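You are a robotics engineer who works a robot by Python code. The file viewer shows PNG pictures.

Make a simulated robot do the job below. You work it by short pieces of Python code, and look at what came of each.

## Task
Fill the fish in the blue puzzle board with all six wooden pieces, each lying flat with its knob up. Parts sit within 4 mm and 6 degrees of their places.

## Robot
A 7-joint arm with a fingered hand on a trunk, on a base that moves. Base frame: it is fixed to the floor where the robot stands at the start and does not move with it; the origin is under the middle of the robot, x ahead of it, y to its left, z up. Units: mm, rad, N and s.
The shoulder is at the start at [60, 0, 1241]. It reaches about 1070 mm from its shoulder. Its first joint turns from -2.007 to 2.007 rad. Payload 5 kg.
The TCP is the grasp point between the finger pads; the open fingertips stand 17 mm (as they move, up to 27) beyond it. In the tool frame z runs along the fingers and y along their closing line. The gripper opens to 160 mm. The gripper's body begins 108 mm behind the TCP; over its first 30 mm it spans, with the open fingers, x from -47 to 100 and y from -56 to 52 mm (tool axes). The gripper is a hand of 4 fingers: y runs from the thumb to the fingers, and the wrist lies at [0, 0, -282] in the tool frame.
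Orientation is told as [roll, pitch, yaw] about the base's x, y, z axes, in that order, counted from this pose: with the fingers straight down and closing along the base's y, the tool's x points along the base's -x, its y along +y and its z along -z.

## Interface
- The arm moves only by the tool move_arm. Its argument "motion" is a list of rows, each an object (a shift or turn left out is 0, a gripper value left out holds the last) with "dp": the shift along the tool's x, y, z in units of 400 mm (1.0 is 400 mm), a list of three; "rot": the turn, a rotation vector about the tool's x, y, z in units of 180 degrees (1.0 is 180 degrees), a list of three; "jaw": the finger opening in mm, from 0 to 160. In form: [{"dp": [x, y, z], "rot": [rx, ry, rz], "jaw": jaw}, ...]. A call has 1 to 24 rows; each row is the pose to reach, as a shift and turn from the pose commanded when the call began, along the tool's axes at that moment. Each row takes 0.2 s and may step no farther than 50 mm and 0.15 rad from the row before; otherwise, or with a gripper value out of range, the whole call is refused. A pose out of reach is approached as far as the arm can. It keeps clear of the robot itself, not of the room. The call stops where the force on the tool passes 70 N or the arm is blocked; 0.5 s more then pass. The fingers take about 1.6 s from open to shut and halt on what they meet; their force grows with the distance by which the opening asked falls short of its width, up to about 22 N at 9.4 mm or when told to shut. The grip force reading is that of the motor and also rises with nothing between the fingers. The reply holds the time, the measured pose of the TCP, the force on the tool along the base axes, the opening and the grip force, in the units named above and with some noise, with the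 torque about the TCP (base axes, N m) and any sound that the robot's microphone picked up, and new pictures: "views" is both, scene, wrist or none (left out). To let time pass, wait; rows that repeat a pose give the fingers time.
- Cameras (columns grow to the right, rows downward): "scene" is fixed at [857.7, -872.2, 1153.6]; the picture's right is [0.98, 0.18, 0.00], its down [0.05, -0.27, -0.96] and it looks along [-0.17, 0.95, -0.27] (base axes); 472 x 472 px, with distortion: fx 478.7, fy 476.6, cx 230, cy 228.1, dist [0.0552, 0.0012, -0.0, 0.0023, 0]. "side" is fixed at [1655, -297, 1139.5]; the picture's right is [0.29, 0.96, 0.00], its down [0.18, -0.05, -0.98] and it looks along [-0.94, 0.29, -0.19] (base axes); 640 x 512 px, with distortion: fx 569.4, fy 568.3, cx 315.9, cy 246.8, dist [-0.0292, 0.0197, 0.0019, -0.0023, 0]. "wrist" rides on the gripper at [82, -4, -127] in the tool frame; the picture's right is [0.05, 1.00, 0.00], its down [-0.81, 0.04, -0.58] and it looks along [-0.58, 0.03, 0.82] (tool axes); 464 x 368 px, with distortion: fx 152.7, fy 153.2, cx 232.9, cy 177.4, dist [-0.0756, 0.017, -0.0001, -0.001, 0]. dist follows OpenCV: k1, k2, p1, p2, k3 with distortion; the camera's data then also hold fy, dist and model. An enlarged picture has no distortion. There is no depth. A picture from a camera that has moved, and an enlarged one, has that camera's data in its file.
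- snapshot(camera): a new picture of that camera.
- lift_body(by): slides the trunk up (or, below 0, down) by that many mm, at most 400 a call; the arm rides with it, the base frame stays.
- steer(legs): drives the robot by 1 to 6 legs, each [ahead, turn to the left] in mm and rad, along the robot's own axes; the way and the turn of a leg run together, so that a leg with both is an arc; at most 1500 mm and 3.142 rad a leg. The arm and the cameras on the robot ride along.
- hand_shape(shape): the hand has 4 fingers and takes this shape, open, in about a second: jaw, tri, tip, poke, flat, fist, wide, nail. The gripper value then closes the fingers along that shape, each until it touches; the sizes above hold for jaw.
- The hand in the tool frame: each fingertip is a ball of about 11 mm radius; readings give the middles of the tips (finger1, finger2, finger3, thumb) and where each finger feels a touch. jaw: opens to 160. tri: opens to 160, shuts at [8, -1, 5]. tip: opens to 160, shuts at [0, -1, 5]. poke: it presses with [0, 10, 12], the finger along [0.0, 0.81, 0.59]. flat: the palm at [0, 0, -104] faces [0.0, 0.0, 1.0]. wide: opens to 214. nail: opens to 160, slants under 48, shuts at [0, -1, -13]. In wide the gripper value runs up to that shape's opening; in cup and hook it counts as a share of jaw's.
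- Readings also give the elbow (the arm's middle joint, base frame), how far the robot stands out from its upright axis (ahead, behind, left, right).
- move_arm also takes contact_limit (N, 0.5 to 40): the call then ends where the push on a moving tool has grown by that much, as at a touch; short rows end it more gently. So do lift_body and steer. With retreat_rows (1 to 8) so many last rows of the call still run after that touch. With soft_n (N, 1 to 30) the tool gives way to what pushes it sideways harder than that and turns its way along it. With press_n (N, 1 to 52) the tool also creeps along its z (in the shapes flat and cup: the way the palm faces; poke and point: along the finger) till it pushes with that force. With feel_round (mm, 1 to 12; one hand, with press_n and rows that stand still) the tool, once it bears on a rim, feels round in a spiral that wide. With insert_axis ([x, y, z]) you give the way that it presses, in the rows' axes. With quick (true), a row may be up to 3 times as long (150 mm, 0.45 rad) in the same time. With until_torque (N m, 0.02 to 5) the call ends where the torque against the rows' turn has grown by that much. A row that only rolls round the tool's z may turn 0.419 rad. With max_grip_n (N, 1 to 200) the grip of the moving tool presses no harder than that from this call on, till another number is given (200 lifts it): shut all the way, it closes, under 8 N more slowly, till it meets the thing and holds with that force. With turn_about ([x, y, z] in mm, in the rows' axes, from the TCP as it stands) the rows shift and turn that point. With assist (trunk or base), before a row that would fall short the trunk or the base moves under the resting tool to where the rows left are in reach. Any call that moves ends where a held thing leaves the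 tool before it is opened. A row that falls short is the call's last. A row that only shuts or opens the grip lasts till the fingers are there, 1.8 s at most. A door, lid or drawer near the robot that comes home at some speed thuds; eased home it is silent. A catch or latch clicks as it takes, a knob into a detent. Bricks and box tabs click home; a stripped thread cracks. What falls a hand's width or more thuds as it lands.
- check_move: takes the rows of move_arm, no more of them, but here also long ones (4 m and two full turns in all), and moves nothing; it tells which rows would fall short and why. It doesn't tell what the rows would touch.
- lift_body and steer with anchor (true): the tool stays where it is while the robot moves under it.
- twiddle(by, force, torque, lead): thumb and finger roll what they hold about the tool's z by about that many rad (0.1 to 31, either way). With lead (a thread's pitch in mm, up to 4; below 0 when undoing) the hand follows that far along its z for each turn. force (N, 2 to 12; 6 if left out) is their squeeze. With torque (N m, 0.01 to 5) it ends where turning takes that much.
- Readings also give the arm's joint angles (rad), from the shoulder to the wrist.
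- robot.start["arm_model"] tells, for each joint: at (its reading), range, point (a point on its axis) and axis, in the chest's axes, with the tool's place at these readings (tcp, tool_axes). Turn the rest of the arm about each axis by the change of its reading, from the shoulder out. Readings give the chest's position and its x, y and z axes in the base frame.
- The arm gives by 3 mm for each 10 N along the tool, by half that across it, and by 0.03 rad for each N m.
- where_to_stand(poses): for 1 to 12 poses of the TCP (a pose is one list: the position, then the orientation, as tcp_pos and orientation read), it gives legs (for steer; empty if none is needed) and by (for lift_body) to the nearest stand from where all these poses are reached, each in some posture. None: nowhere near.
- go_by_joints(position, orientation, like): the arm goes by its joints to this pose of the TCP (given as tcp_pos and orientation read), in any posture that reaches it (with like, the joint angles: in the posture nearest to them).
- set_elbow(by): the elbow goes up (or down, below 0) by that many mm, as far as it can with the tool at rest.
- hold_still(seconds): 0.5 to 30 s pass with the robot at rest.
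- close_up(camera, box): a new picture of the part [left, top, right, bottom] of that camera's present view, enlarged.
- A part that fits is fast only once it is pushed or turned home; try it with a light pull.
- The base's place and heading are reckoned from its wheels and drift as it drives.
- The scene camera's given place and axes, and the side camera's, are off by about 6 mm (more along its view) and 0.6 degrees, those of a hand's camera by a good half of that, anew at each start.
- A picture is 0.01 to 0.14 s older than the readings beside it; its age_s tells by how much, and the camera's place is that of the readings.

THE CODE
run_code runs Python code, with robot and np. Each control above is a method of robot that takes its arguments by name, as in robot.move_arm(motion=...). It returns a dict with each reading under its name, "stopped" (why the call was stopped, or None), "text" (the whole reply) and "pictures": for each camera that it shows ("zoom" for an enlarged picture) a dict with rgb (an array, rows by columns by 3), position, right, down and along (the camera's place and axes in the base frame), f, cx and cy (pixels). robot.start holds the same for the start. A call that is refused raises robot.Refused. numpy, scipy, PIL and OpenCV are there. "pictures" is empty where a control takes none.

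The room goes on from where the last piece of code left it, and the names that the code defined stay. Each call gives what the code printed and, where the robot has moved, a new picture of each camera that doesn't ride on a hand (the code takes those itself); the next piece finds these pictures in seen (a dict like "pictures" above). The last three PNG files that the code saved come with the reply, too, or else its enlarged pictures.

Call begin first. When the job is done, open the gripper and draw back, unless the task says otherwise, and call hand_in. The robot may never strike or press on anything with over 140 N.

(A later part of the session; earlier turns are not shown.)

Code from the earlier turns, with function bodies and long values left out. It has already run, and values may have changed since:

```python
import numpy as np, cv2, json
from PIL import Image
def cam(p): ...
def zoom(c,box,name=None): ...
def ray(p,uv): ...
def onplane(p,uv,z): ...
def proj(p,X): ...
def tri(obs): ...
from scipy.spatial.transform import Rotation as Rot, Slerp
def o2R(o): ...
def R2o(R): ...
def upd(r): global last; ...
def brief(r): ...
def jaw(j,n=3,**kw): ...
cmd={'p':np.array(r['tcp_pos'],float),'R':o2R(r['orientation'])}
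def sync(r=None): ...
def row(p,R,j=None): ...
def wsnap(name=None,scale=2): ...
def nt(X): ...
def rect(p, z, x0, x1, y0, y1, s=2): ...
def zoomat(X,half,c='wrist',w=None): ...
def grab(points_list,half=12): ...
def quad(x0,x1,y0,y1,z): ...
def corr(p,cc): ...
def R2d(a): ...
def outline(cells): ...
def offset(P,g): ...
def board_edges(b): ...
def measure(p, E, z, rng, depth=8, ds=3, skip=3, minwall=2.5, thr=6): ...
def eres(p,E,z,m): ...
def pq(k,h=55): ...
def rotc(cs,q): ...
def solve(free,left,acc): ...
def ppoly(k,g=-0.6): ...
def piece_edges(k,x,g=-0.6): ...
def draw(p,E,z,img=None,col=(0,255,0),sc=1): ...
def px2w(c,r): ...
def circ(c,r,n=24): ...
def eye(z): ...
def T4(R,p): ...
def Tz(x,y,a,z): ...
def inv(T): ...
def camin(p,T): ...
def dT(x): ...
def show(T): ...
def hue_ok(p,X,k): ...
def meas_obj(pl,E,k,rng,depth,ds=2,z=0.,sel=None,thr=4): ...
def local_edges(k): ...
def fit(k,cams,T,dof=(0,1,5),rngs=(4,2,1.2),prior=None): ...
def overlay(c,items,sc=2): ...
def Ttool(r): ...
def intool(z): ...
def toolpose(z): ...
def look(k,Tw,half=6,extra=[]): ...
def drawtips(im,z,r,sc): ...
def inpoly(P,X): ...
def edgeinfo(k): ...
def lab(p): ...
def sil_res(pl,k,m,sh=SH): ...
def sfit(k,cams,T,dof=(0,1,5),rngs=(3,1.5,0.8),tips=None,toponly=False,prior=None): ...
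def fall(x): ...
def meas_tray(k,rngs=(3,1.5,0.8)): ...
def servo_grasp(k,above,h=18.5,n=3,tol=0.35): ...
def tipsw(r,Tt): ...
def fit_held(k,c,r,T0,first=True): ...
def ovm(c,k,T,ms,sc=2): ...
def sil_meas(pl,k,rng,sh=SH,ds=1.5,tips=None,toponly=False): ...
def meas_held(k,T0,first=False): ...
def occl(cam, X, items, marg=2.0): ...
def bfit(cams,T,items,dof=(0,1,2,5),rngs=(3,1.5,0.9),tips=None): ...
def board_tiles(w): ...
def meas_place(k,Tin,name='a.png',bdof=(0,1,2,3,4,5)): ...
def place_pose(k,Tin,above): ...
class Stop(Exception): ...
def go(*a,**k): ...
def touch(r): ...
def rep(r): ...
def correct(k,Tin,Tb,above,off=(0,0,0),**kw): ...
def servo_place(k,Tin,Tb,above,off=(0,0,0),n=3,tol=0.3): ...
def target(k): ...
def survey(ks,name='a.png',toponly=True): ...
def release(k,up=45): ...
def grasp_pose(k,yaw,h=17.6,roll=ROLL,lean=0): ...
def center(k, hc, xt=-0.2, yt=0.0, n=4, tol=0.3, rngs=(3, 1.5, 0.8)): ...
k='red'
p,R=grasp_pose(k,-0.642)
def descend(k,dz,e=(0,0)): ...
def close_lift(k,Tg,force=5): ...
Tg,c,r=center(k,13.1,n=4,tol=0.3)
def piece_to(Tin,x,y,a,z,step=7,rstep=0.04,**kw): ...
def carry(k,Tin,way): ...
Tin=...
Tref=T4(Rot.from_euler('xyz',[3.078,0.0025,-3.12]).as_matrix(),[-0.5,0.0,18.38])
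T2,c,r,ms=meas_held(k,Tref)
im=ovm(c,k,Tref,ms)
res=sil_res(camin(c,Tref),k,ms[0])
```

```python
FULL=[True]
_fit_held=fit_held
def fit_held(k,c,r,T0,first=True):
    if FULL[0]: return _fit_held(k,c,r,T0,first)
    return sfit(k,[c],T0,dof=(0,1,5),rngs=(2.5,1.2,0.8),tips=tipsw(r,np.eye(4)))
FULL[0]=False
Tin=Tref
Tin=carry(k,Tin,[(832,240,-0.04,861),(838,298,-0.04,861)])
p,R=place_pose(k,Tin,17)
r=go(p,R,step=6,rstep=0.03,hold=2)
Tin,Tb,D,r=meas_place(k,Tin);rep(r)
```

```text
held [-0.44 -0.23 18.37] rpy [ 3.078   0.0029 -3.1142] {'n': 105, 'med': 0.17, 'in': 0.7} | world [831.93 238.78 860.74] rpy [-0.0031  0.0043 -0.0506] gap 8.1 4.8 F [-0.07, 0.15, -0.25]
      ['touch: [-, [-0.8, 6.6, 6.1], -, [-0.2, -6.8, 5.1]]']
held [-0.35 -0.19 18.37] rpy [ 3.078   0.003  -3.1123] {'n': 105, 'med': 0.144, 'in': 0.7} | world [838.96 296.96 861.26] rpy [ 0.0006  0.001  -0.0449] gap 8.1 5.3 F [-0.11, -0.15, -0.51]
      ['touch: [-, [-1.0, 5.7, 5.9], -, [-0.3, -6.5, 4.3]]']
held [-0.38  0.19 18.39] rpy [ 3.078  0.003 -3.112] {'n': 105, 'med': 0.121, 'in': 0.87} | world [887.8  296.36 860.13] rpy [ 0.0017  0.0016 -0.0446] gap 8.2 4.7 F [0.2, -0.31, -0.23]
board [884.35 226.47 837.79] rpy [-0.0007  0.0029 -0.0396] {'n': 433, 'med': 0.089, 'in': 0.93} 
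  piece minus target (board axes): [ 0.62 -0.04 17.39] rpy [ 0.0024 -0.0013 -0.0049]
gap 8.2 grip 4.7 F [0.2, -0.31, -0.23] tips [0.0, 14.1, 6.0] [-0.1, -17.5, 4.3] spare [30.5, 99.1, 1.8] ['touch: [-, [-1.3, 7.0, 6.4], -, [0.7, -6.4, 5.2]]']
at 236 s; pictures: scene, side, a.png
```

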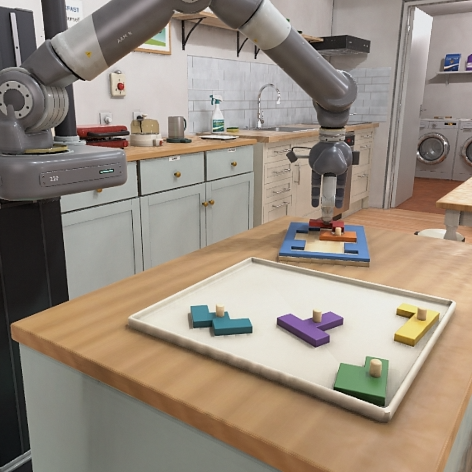

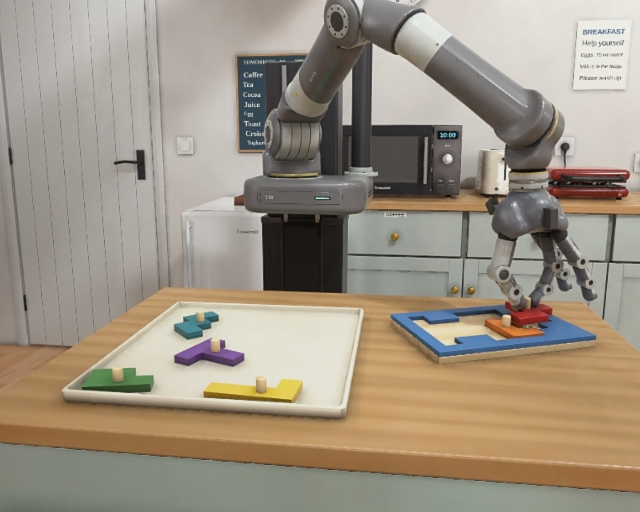

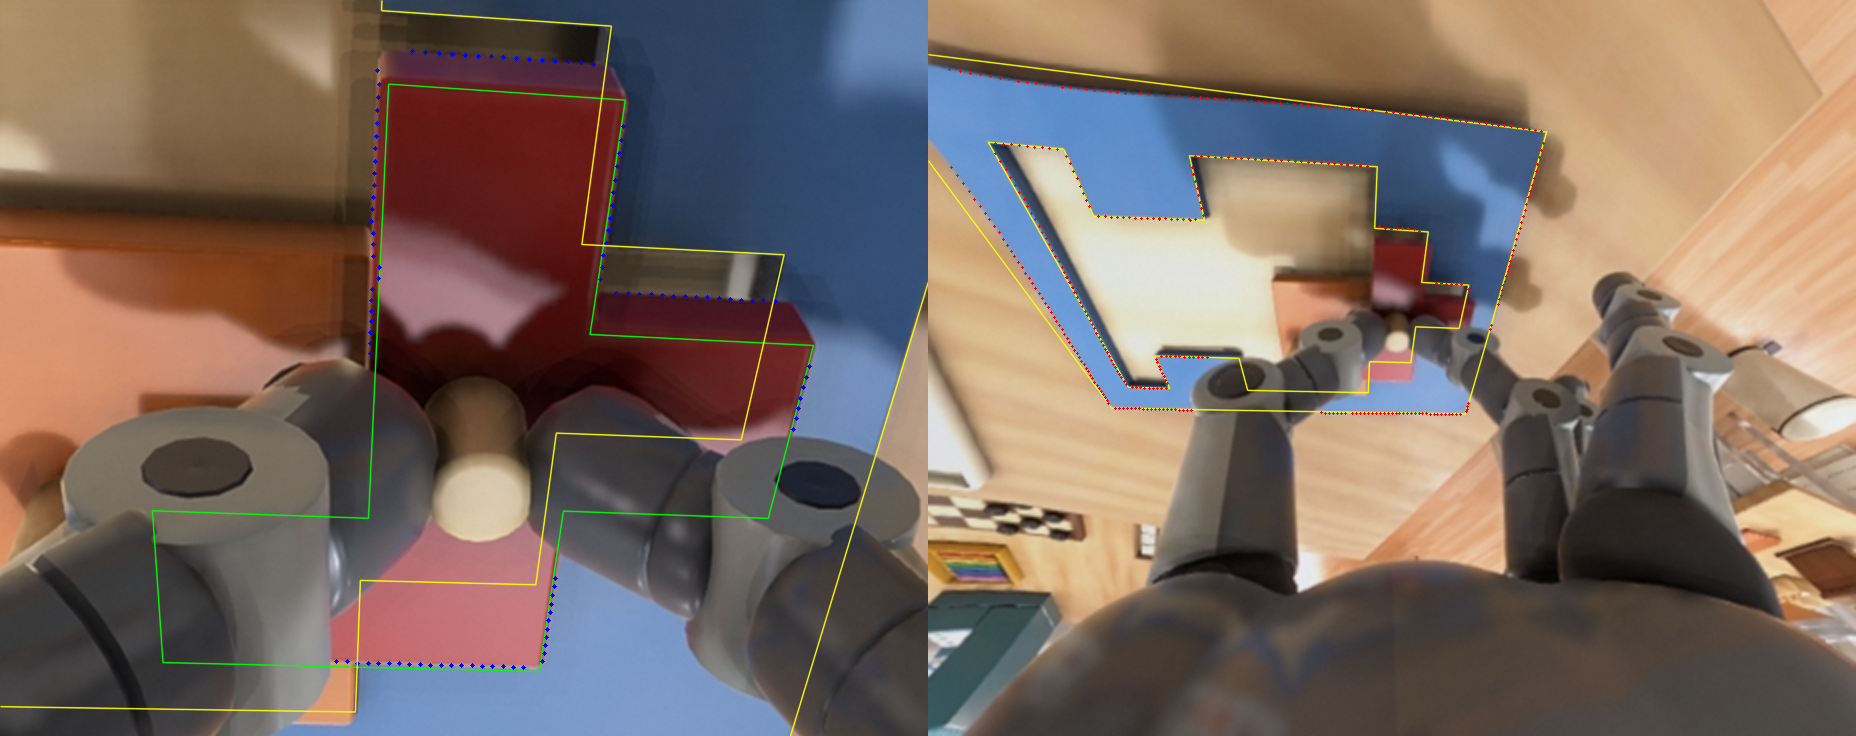

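```python
FULL[0]=True
T2,c,r,ms=meas_held(k,Tin)
res=sil_res(camin(c,T2),k,ms[0])
for e in np.unique(ms[0][:,0]): s_=ms[0][:,0]==e;print(e,s_.sum(),ms[0][s_,3][0],np.round(res[s_],2))
print(show(inv(Tb)@T2@inv(target(k))), (inv(Tb)@T2)[:3,3]-target(k)[:3,3])
zoom('side',[485,285,565,345],'z1.png');zoom('scene',[295,200,365,255],'z2.png')
```

```text
held [-0.3   0.05 17.94] rpy [ 3.095  -0.0155 -3.1153] {'n': 104, 'med': 0.041, 'in': 0.97} | world [887.63 296.29 860.68] rpy [ 0.0188  0.0198 -0.04  ] gap 8.2 5.2 F [-0.14, 0.04, -0.26]
0.0 21 0.0 [ 0.07  0.07  0.07  0.07  0.07  0.01  0.07  0.01  0.32  0.27  0.12  0.07 -0.8  -0.8  -0.04 -0.04 -0.04 -0.09 -0.14 -0.14 -0.09]
3.0 19 0.0 [-0.07 -0.07  0.08  0.08  0.08 -0.   -0.04 -0.   -0.    0.03 -0.01 -0.04 -0.01 -0.01  0.03 -0.01 -0.05 -0.01 -0.05]
4.0 11 0.0 [-0.02  0.03  0.03  0.03  0.03  0.03  0.03  0.03  0.03 -0.02 -0.02]
6.0 7 0.0 [-0.02 -0.07 -0.11 -0.11 -0.11 -0.11 -0.11]
7.0 15 1.0 [-0.04  0.   -0.04 -0.09 -0.04  0.   -0.04 -0.04  0.   -0.05 -0.05 -0.05 -0.05 -0.05 -0.05]
8.0 13 0.0 [-0.01 -0.01  0.04  0.04  0.09  0.09  0.04  0.04  0.04  0.04  0.04  0.04 -0.01]
9.0 15 1.0 [ 0.04  0.09  0.09  0.04  0.04  0.04 -0.01  0.04 -0.01 -0.01  0.04  0.04  0.04 -0.01 -0.01]
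[ 0.4  -0.11 16.47] rpy [ 0.0194  0.0169 -0.0004] [ 0.53898659 -0.22111277 17.82641443]
at 237 s; pictures: scene, side, z1.png, z2.png
```

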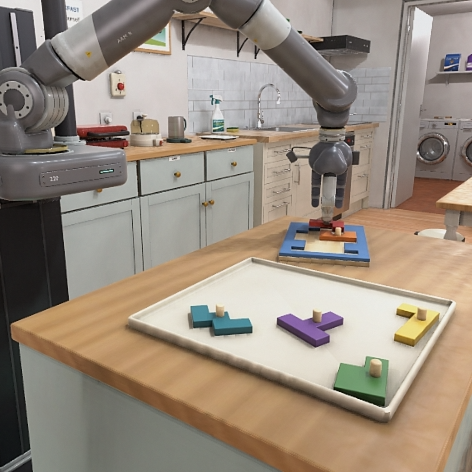

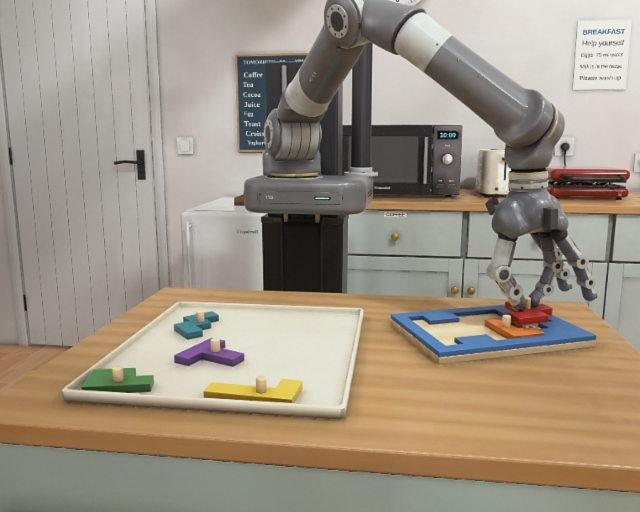

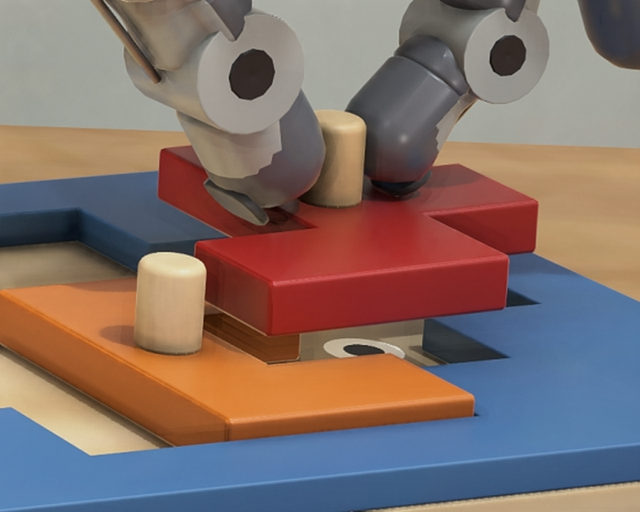

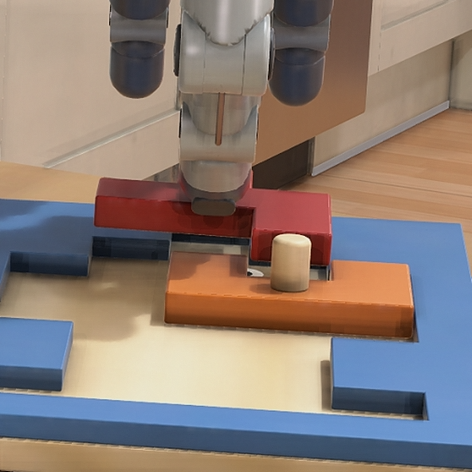

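```python
def mid(A,B,f=0.5):
    D=inv(A)@B;return A@dT(np.r_[D[:3,3],Rot.from_matrix(D[:3,:3]).as_rotvec()]*f)
def stepdown(k,Tin,Tb,above,off,gain=0.7,lim=3):
    # correct only part of the sideways error, to keep from chasing the arm's scatter
    tg=Tz(off[0],off[1],0,above)@target(k)@Tz(0,0,off[2],0);cur=inv(Tb)@Tin
    g=mid(cur,tg,gain);g[2,3]=tg[2,3]
    W=T4(cmd['R'],cmd['p'])@Tb@g@inv(Tin)
    r=go(W[:3,3],W[:3,:3],step=1.0,rstep=0.01,hold=2,contact_limit=lim)
    Tin,Tb,D,r=meas_place(k,Tin);print('   ',touch(r))
    return Tin,Tb,D,r
Tin=mid(Tin,T2,0.6);FULL[0]=False
off=(0.25,0.45,0)
for ab in (15.5,14,13):
    Tin,Tb,D,r=stepdown(k,Tin,Tb,ab,off,gain=1 if ab>15 else 0.7)
```

```text
held [-0.31  0.1  18.12] rpy [ 3.0882 -0.0081 -3.114 ] {'n': 105, 'med': 0.087, 'in': 0.99} | world [888.21 296.19 857.86] rpy [-0.0042  0.0004 -0.0342] gap 8.2 4.9 F [0.14, 0.26, -0.37]
board [885.25 225.42 838.01] rpy [-0.0009  0.001  -0.0413] {'n': 441, 'med': 0.085, 'in': 0.92} 
  piece minus target (board axes): [ 0.01  0.82 14.91] rpy [-0.0033 -0.0006  0.0072]
    ['touch: [-, [-0.3, 6.6, 6.0], -, [-0.5, -6.2, 5.4]]']
held [-0.3   0.1  18.12] rpy [ 3.0882 -0.0081 -3.1139] {'n': 105, 'med': 0.081, 'in': 0.99} | world [889.09 297.02 857.19] rpy [-0.0039 -0.0012 -0.0404] gap 8.2 5.1 F [-0.03, 0.17, -0.63]
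board [886.2 226.1 837.7] rpy [-0.0004 -0.0009 -0.0387] {'n': 455, 'med': 0.085, 'in': 0.93} 
  piece minus target (board axes): [ 0.16  0.97 14.52] rpy [-0.0035 -0.0002 -0.0017]
    ['touch: [-, [-1.1, 5.9, 6.8], -, [0.1, -5.7, 4.5]]']
held [-0.3   0.11 18.12] rpy [ 3.0882 -0.0081 -3.1137] {'n': 105, 'med': 0.084, 'in': 0.96} | world [889.12 296.51 855.7 ] rpy [ 0.0044  0.0025 -0.0421] gap 8.2 5.3 F [-0.41, 0.02, -0.01]
board [885.7  226.48 837.63] rpy [-0.0006  0.0009 -0.0402] {'n': 447, 'med': 0.092, 'in': 0.93} 
  piece minus target (board axes): [ 0.59  0.1  13.11] rpy [ 0.0049  0.0017 -0.0019]
    ['touch: [-, [-0.4, 5.5, 5.9], -, [-0.6, -6.0, 4.9]]']
at 241 s; pictures: scene, side, a.png
```

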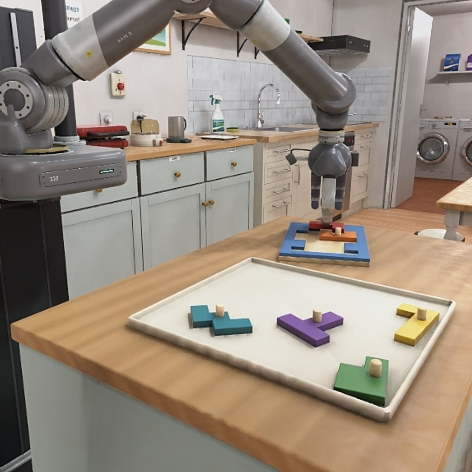

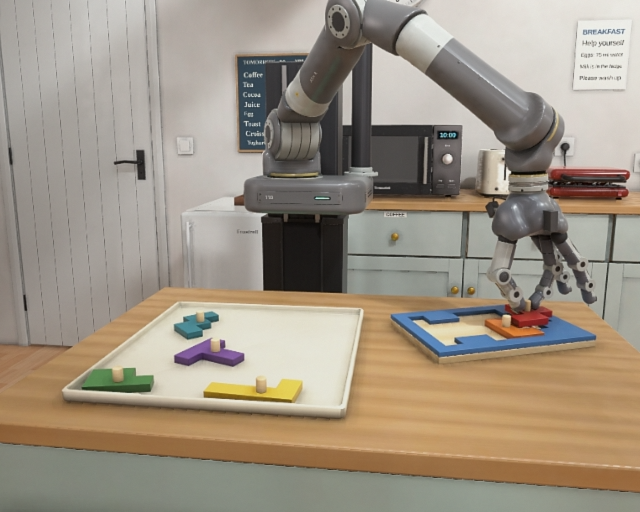

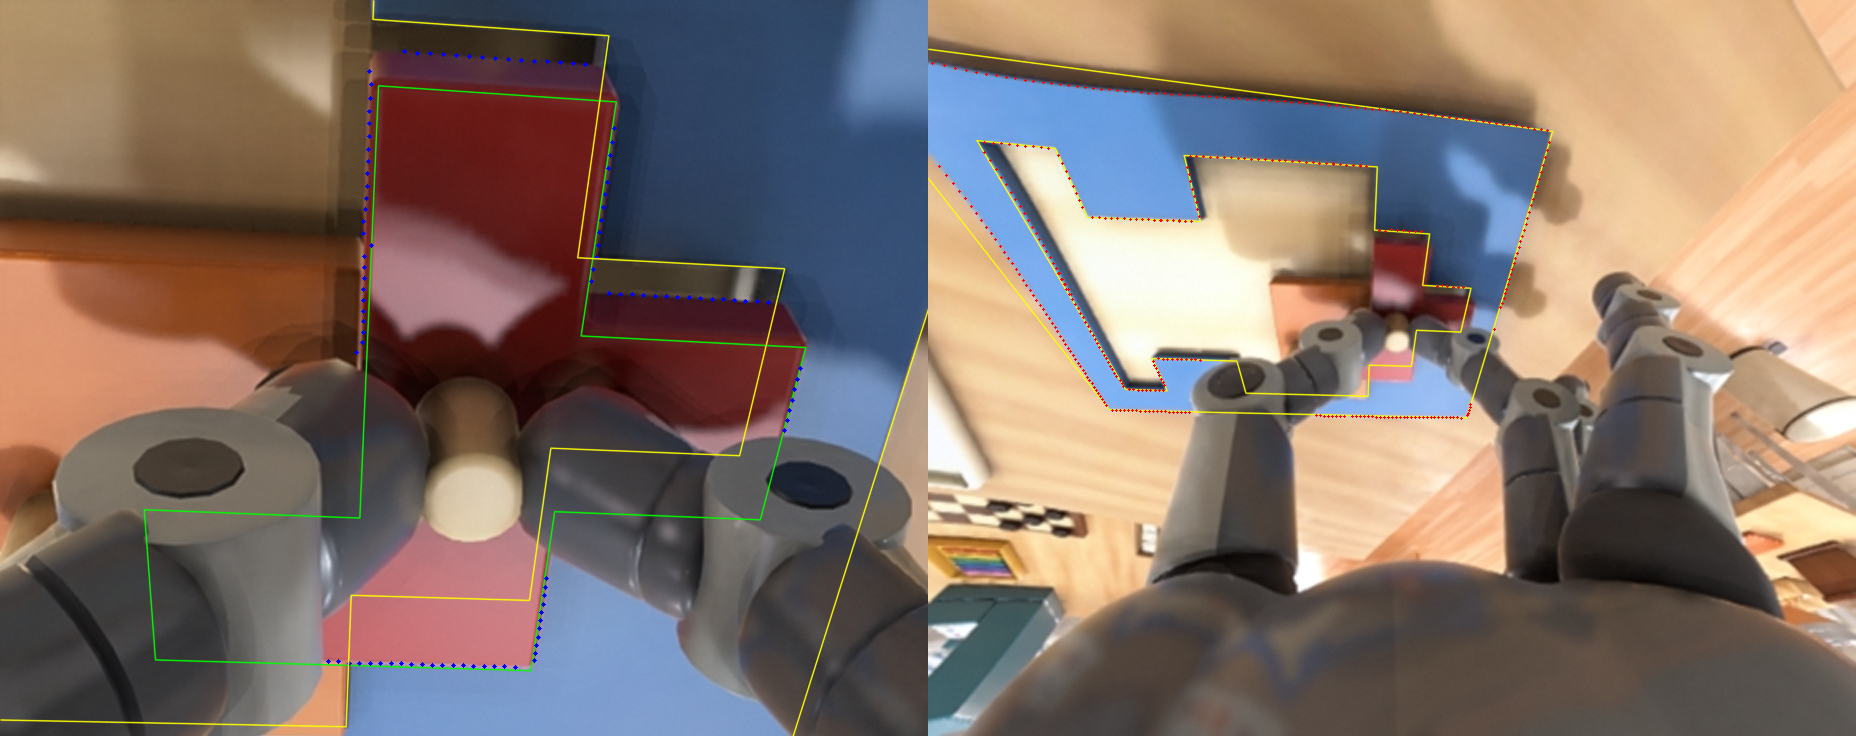

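```python
Tin,Tb,D,r=stepdown(k,Tin,Tb,13,(0.4,1.1,0),gain=1)
Tin,Tb,D,r=stepdown(k,Tin,Tb,10,(0.4,1.0,0),gain=0.6)
Tin,Tb,D,r=stepdown(k,Tin,Tb,8.6,(0.1,0.0,0),gain=1)
zoom('side',[485,290,565,350],'z1.png')
```

```text
held [-0.29  0.1  18.12] rpy [ 3.0882 -0.0081 -3.1137] {'n': 105, 'med': 0.083, 'in': 0.99} | world [887.47 297.35 857.56] rpy [-0.0034  0.0006 -0.0436] gap 8.2 5.2 F [-0.12, 0.02, -0.28]
board [884.84 226.65 839.68] rpy [ 0.0001  0.001  -0.0416] {'n': 426, 'med': 0.096, 'in': 0.94} 
  piece minus target (board axes): [-0.33  0.75 12.87] rpy [-0.0034 -0.0004 -0.002 ]
    ['touch: [-, [-1.1, 5.4, 5.6], -, [-0.4, -5.5, 5.5]]']
held [-0.29  0.1  18.12] rpy [ 3.0882 -0.0081 -3.1138] {'n': 105, 'med': 0.085, 'in': 0.98} | world [889.31 297.5  852.6 ] rpy [-0.006   0.0008 -0.042 ] gap 8.2 5.2 F [-0.13, -0.16, -0.39]
board [885.3  226.55 838.11] rpy [-0.0027  0.0007 -0.0403] {'n': 451, 'med': 0.085, 'in': 0.92} 
  piece minus target (board axes): [1.13 1.01 9.69] rpy [-0.0033  0.     -0.0017]
    ['touch: [-, [-1.0, 5.5, 5.6], -, [-0.3, -5.7, 4.0]]']
held [-0.42  0.13 18.12] rpy [ 3.0882 -0.0081 -3.1141] {'n': 105, 'med': 0.047, 'in': 0.95} | world [887.28 295.71 851.62] rpy [ 0.0035  0.0022 -0.0321] gap 8.2 4.9 F [0.1, 0.66, -0.09]
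board [884.96 225.67 837.74] rpy [-0.0019  0.0009 -0.0394] {'n': 435, 'med': 0.081, 'in': 0.94} 
  piece minus target (board axes): [-0.45  0.05  9.01] rpy [0.0054 0.0013 0.0072]
    ['touch: [-, [-0.6, 5.9, 6.2], -, [-0.3, -7.3, 5.6]]']
at 246 s; pictures: scene, side, a.png, z1.png
```

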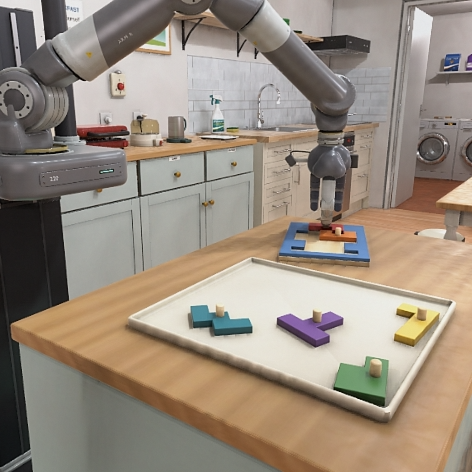

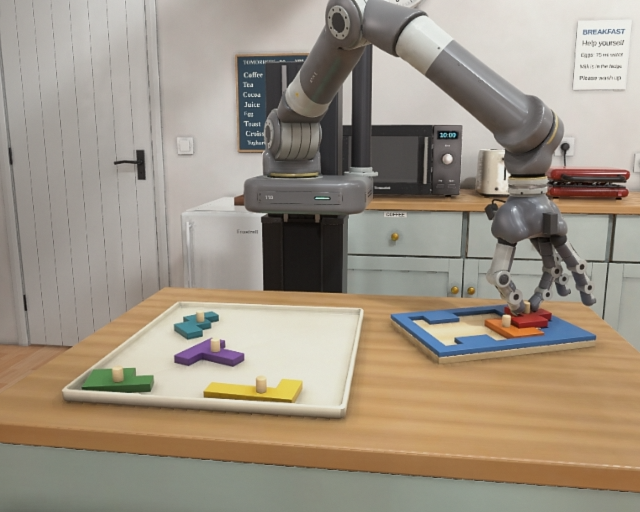

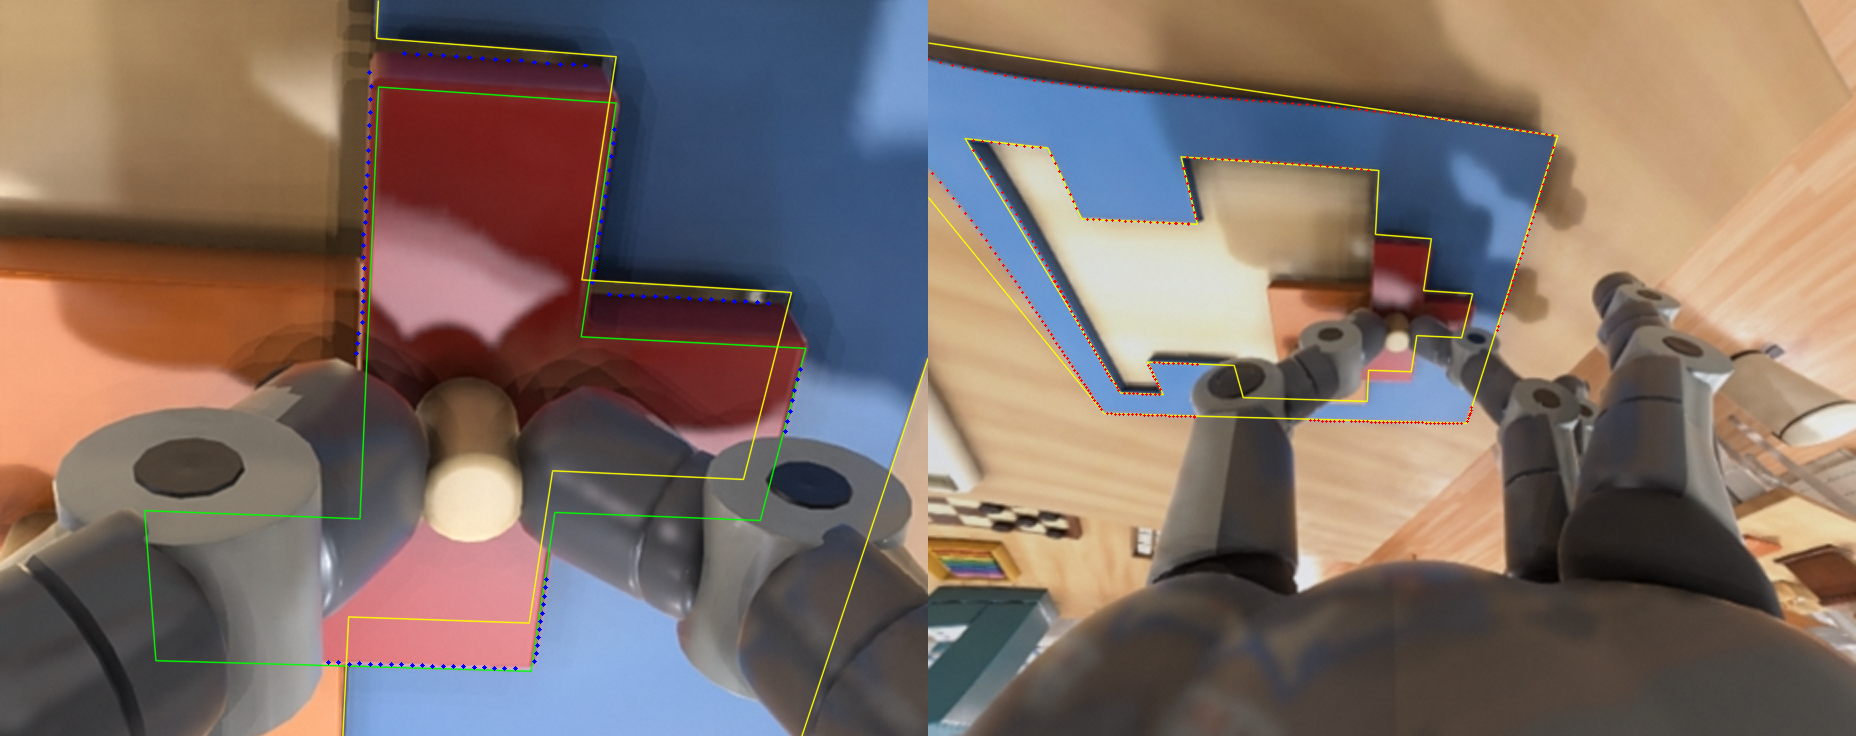

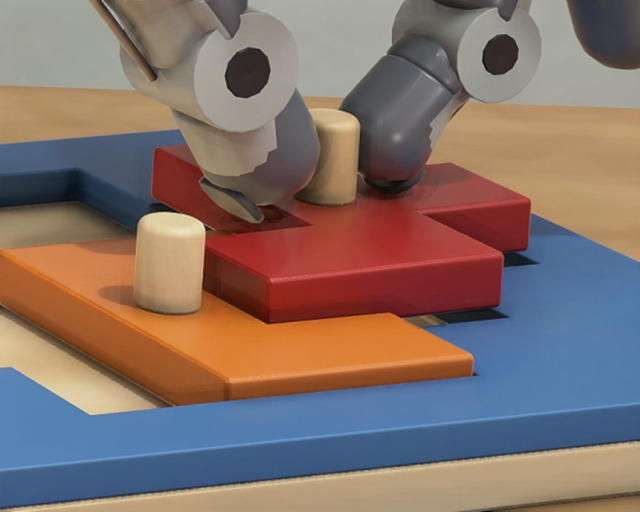

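```python
Tin,Tb,D,r=stepdown(k,Tin,Tb,5,(0.1,0.1,0),gain=0.25)
zoom('side',[485,290,565,350],'z1.png')
```

```text
held [ 0.04  0.17 18.12] rpy [ 3.0881 -0.0072 -3.0969] {'n': 85, 'med': 0.096, 'in': 0.88} | world [888.19 296.53 849.12] rpy [ 0.0037  0.0011 -0.0499] gap 8.4 5.2 F [1.02, 0.78, 0.24]
board [885.96 226.91 839.69] rpy [-0.0011 -0.0006 -0.0396] {'n': 442, 'med': 0.082, 'in': 0.94} 
  piece minus target (board axes): [-0.52 -0.36  4.5 ] rpy [ 0.0048  0.0017 -0.0103]
    ['touch: [-, [-1.5, 6.8, 5.2], -, [-0.2, -5.7, 4.8]]']
at 248 s; pictures: scene, side, a.png, z1.png
```

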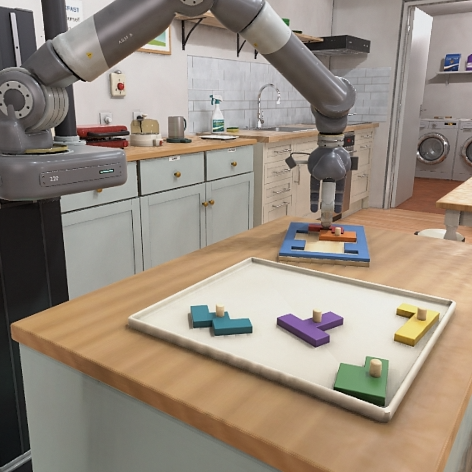

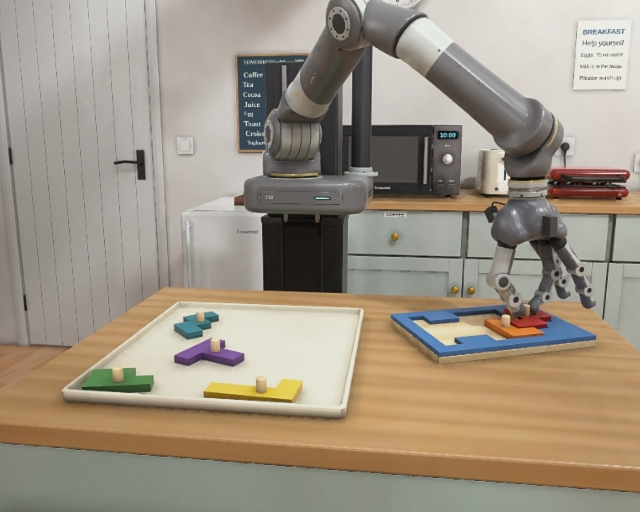

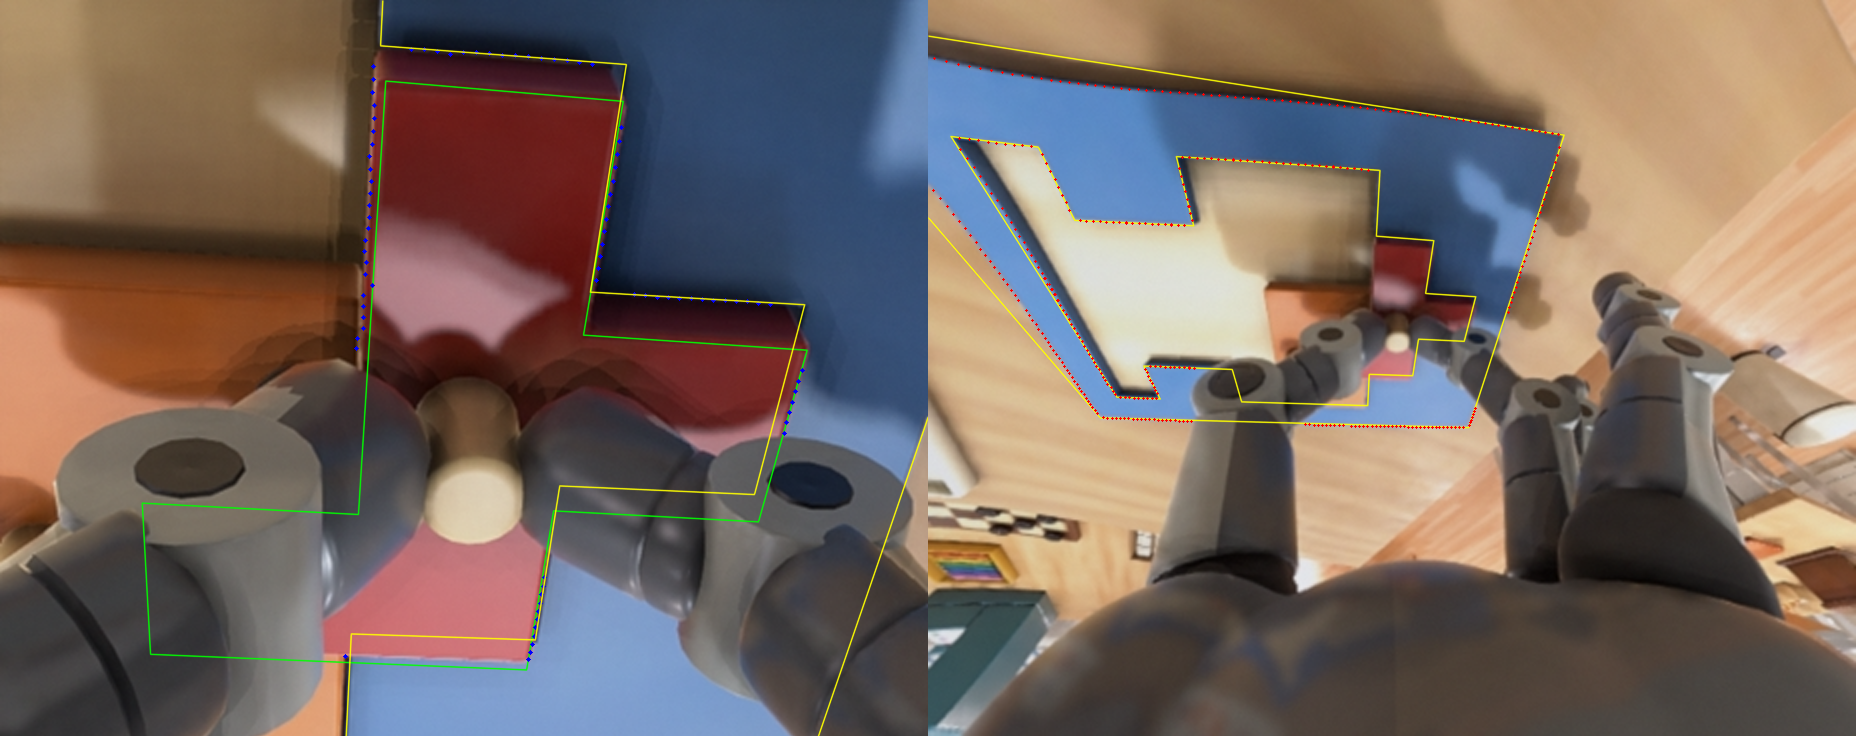

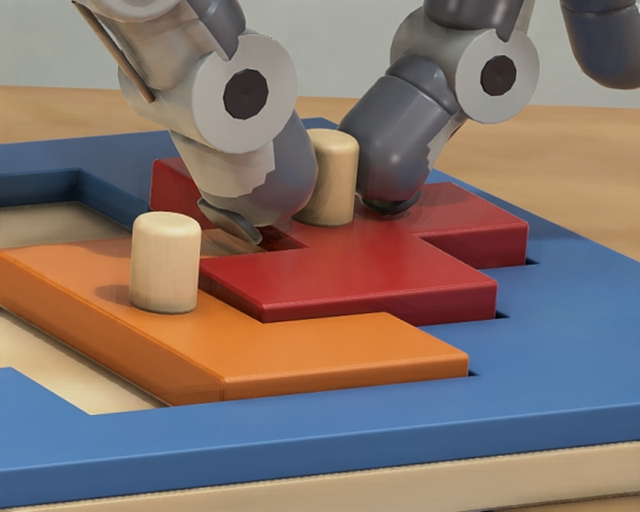

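```python
FULL[0]=True
T2,c,r,ms=meas_held(k,Tin)
zoom('scene',[300,210,360,255],'z1.png')
r=go(cmd['p']+[0.7,0.4,0],hold=2,contact_limit=3)
T3,Tb,D,r=meas_place(k,T2);rep(r)
zoom('scene',[300,210,360,255],'z2.png')
```

```text
held [ 0.27  0.03 17.06] rpy [ 3.114  -0.023  -3.1107] {'n': 104, 'med': 0.053, 'in': 0.89} | world [887.94 296.63 849.71] rpy [ 0.0295  0.0168 -0.0351] gap 8.4 5.2 F [0.9, -0.26, 0.03]
held [-0.14  0.14 17.44] rpy [ 3.0926 -0.0305 -3.1094] {'n': 104, 'med': 0.046, 'in': 0.93} | world [888.68 295.82 848.28] rpy [ 0.009   0.0265 -0.037 ] gap 8.4 5.1 F [0.07, -0.03, -0.56]
board [885.33 225.73 838.43] rpy [-0.0001  0.0019 -0.0409] {'n': 442, 'med': 0.089, 'in': 0.95} 
  piece minus target (board axes): [0.46 0.17 4.86] rpy [0.0091 0.0245 0.004 ]
gap 8.4 grip 5.1 F [0.07, -0.03, -0.56] tips [0.0, 14.1, 6.0] [-0.1, -17.5, 4.3] spare [30.5, 99.1, 1.8] ['touch: [-, [-1.3, 6.5, 6.6], -, [-0.1, -6.6, 5.4]]']
at 250 s; pictures: scene, side, z1.png, a.png, z2.png
```

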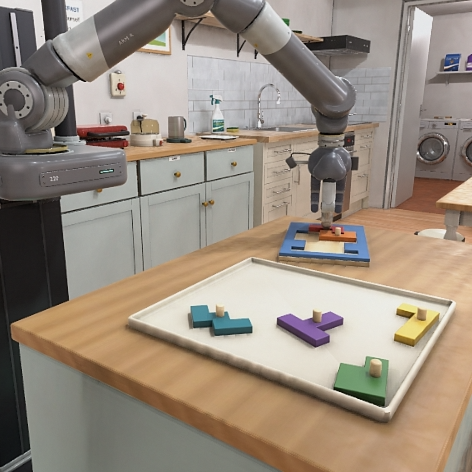

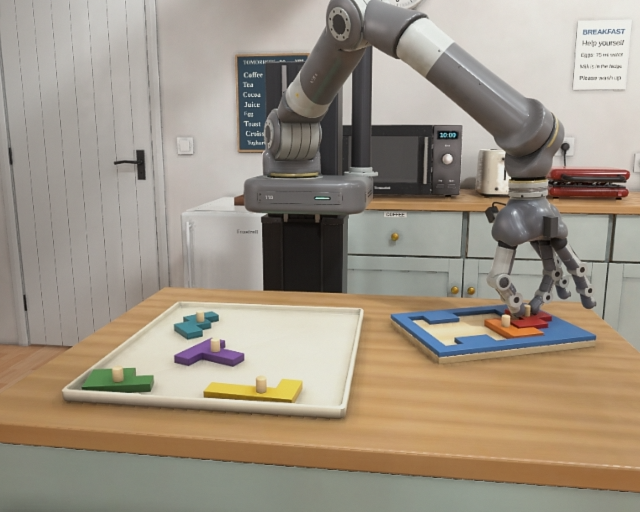

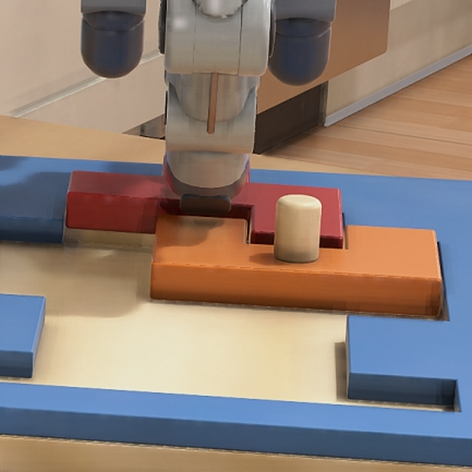

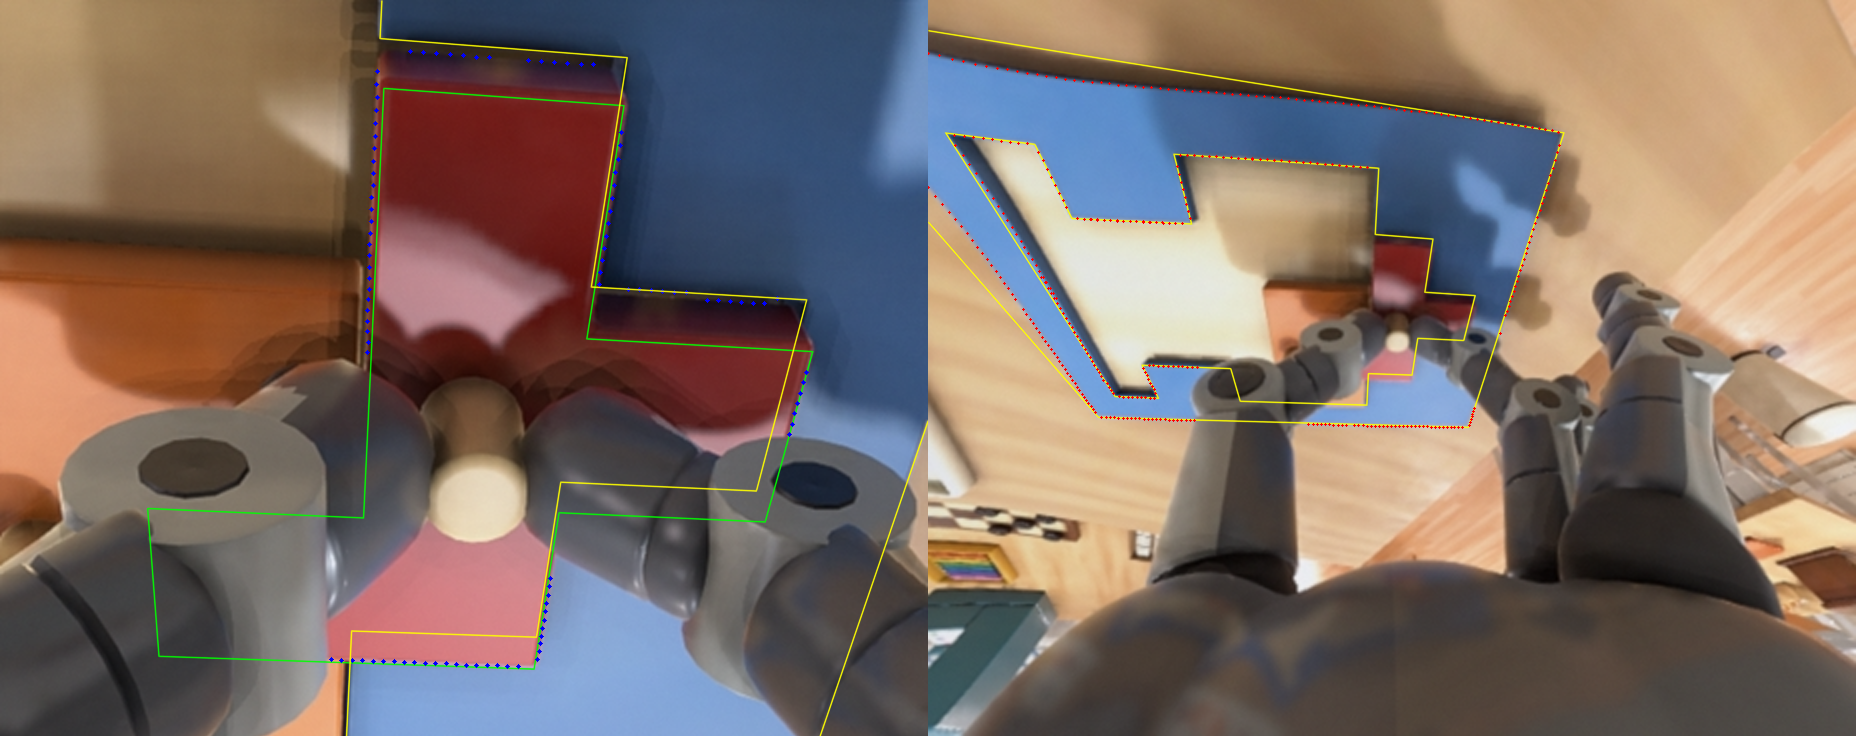

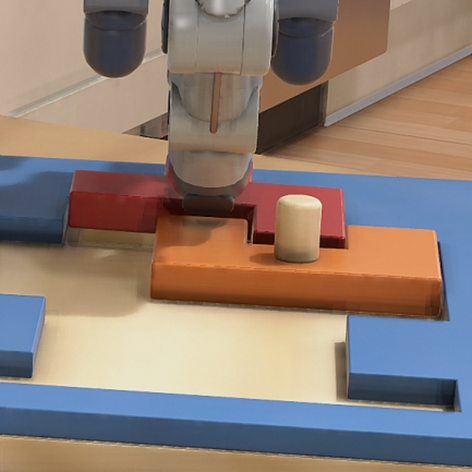

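```python
r=go(cmd['p']+[0,0,-1.0],hold=2,contact_limit=2.5);rep(r)
release(k)
r=go([925,265,915],[0,0,-0.04],j=120,hold=1)
survey(['orange','red'])
zoom('side',[475,295,565,350],'z1.png')
```

```text
gap 8.4 grip 5.7 F [0.1, -0.07, -0.7] tips [0.0, 14.1, 6.0] [-0.1, -17.5, 4.3] spare [30.5, 99.1, 1.8] ['touch: [-, [-1.6, 5.6, 6.0], -, [0.0, -5.6, 4.6]]']
gap 22.9 grip 0.0 F [0.01, 0.08, 0.12] tips [0.1, 22.0, 6.5] [-0.5, -23.6, 3.7] spare [29.9, 125.4, -14.7] []
board [884.72 226.45 837.23] rpy [-0.0018  0.0013 -0.04  ] {'n': 405, 'med': 0.077, 'in': 0.84}
  orange off [-0.1   0.15] yaw -0.0008 {'n': 132, 'med': 0.033, 'in': 1.0}
  red off [0.12 0.24] yaw -0.0022 {'n': 124, 'med': 0.047, 'in': 0.9}
at 258 s; pictures: scene, side, a.png, z1.png
```

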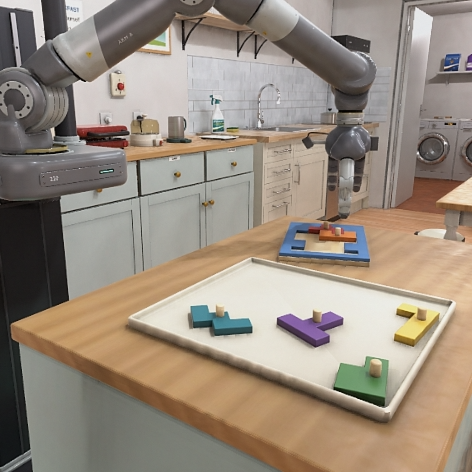

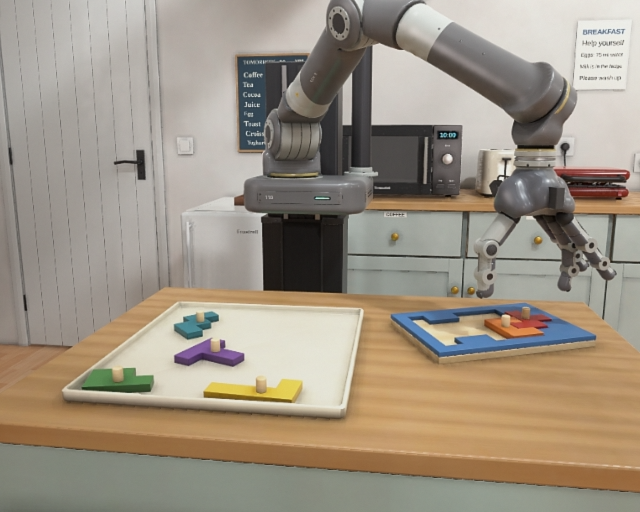

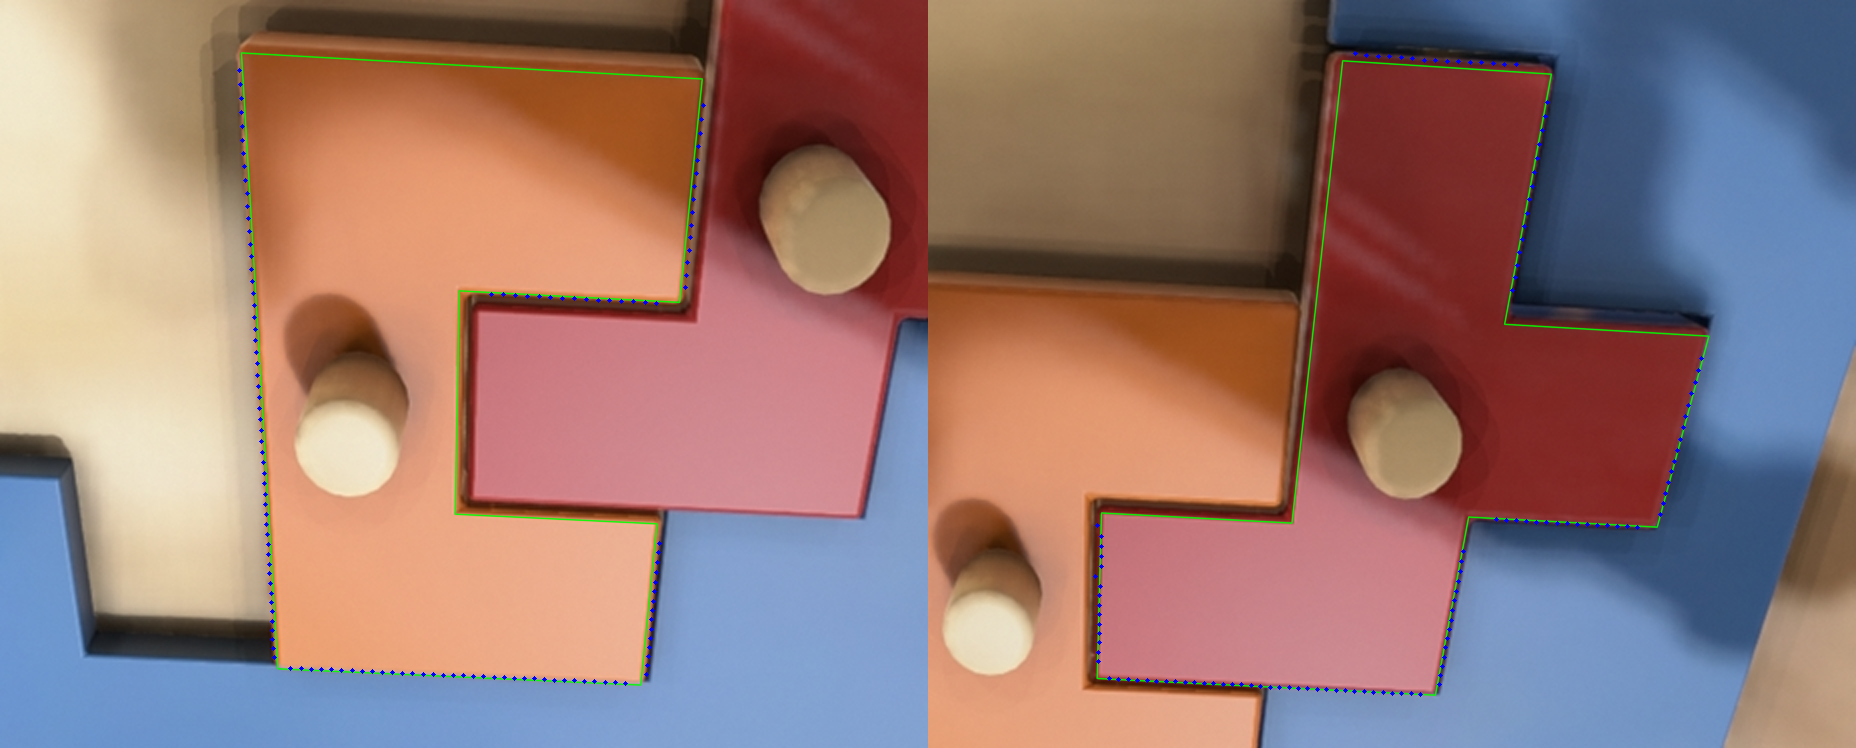

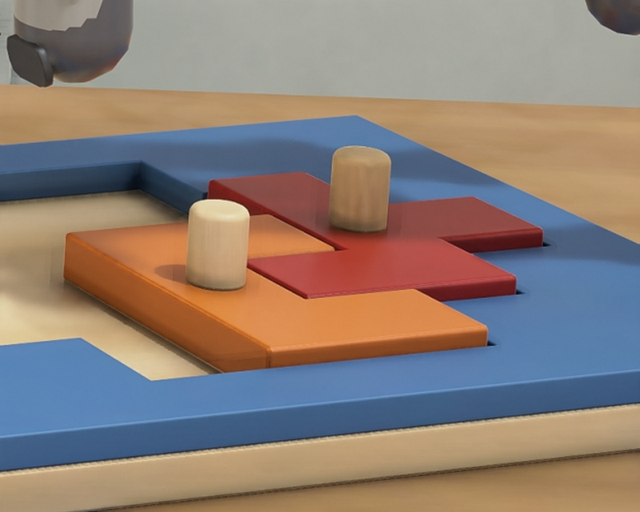

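```python
k='yellow';FULL[0]=True
p,R=grasp_pose(k,-0.5046-np.pi/2,h=17.6)
r=go([930,0,920],[0,0,-1.0],j=40)
r=go([960,-150,915],R,j=30)
print(robot.check_move(motion=[row(p+[0,0,40],R),row(p+[0,0,20],R),row(p,R)])['text'])
```

```text
every row is in reach
fingertips at the last pose, as now bent (base frame): [[1140.0, -211.0, 877.0], [1040.0, -190.0, 851.0], [1111.0, -264.0, 878.0], [993.0, -164.0, 849.0]]
at 263 s; pictures: scene, side
```

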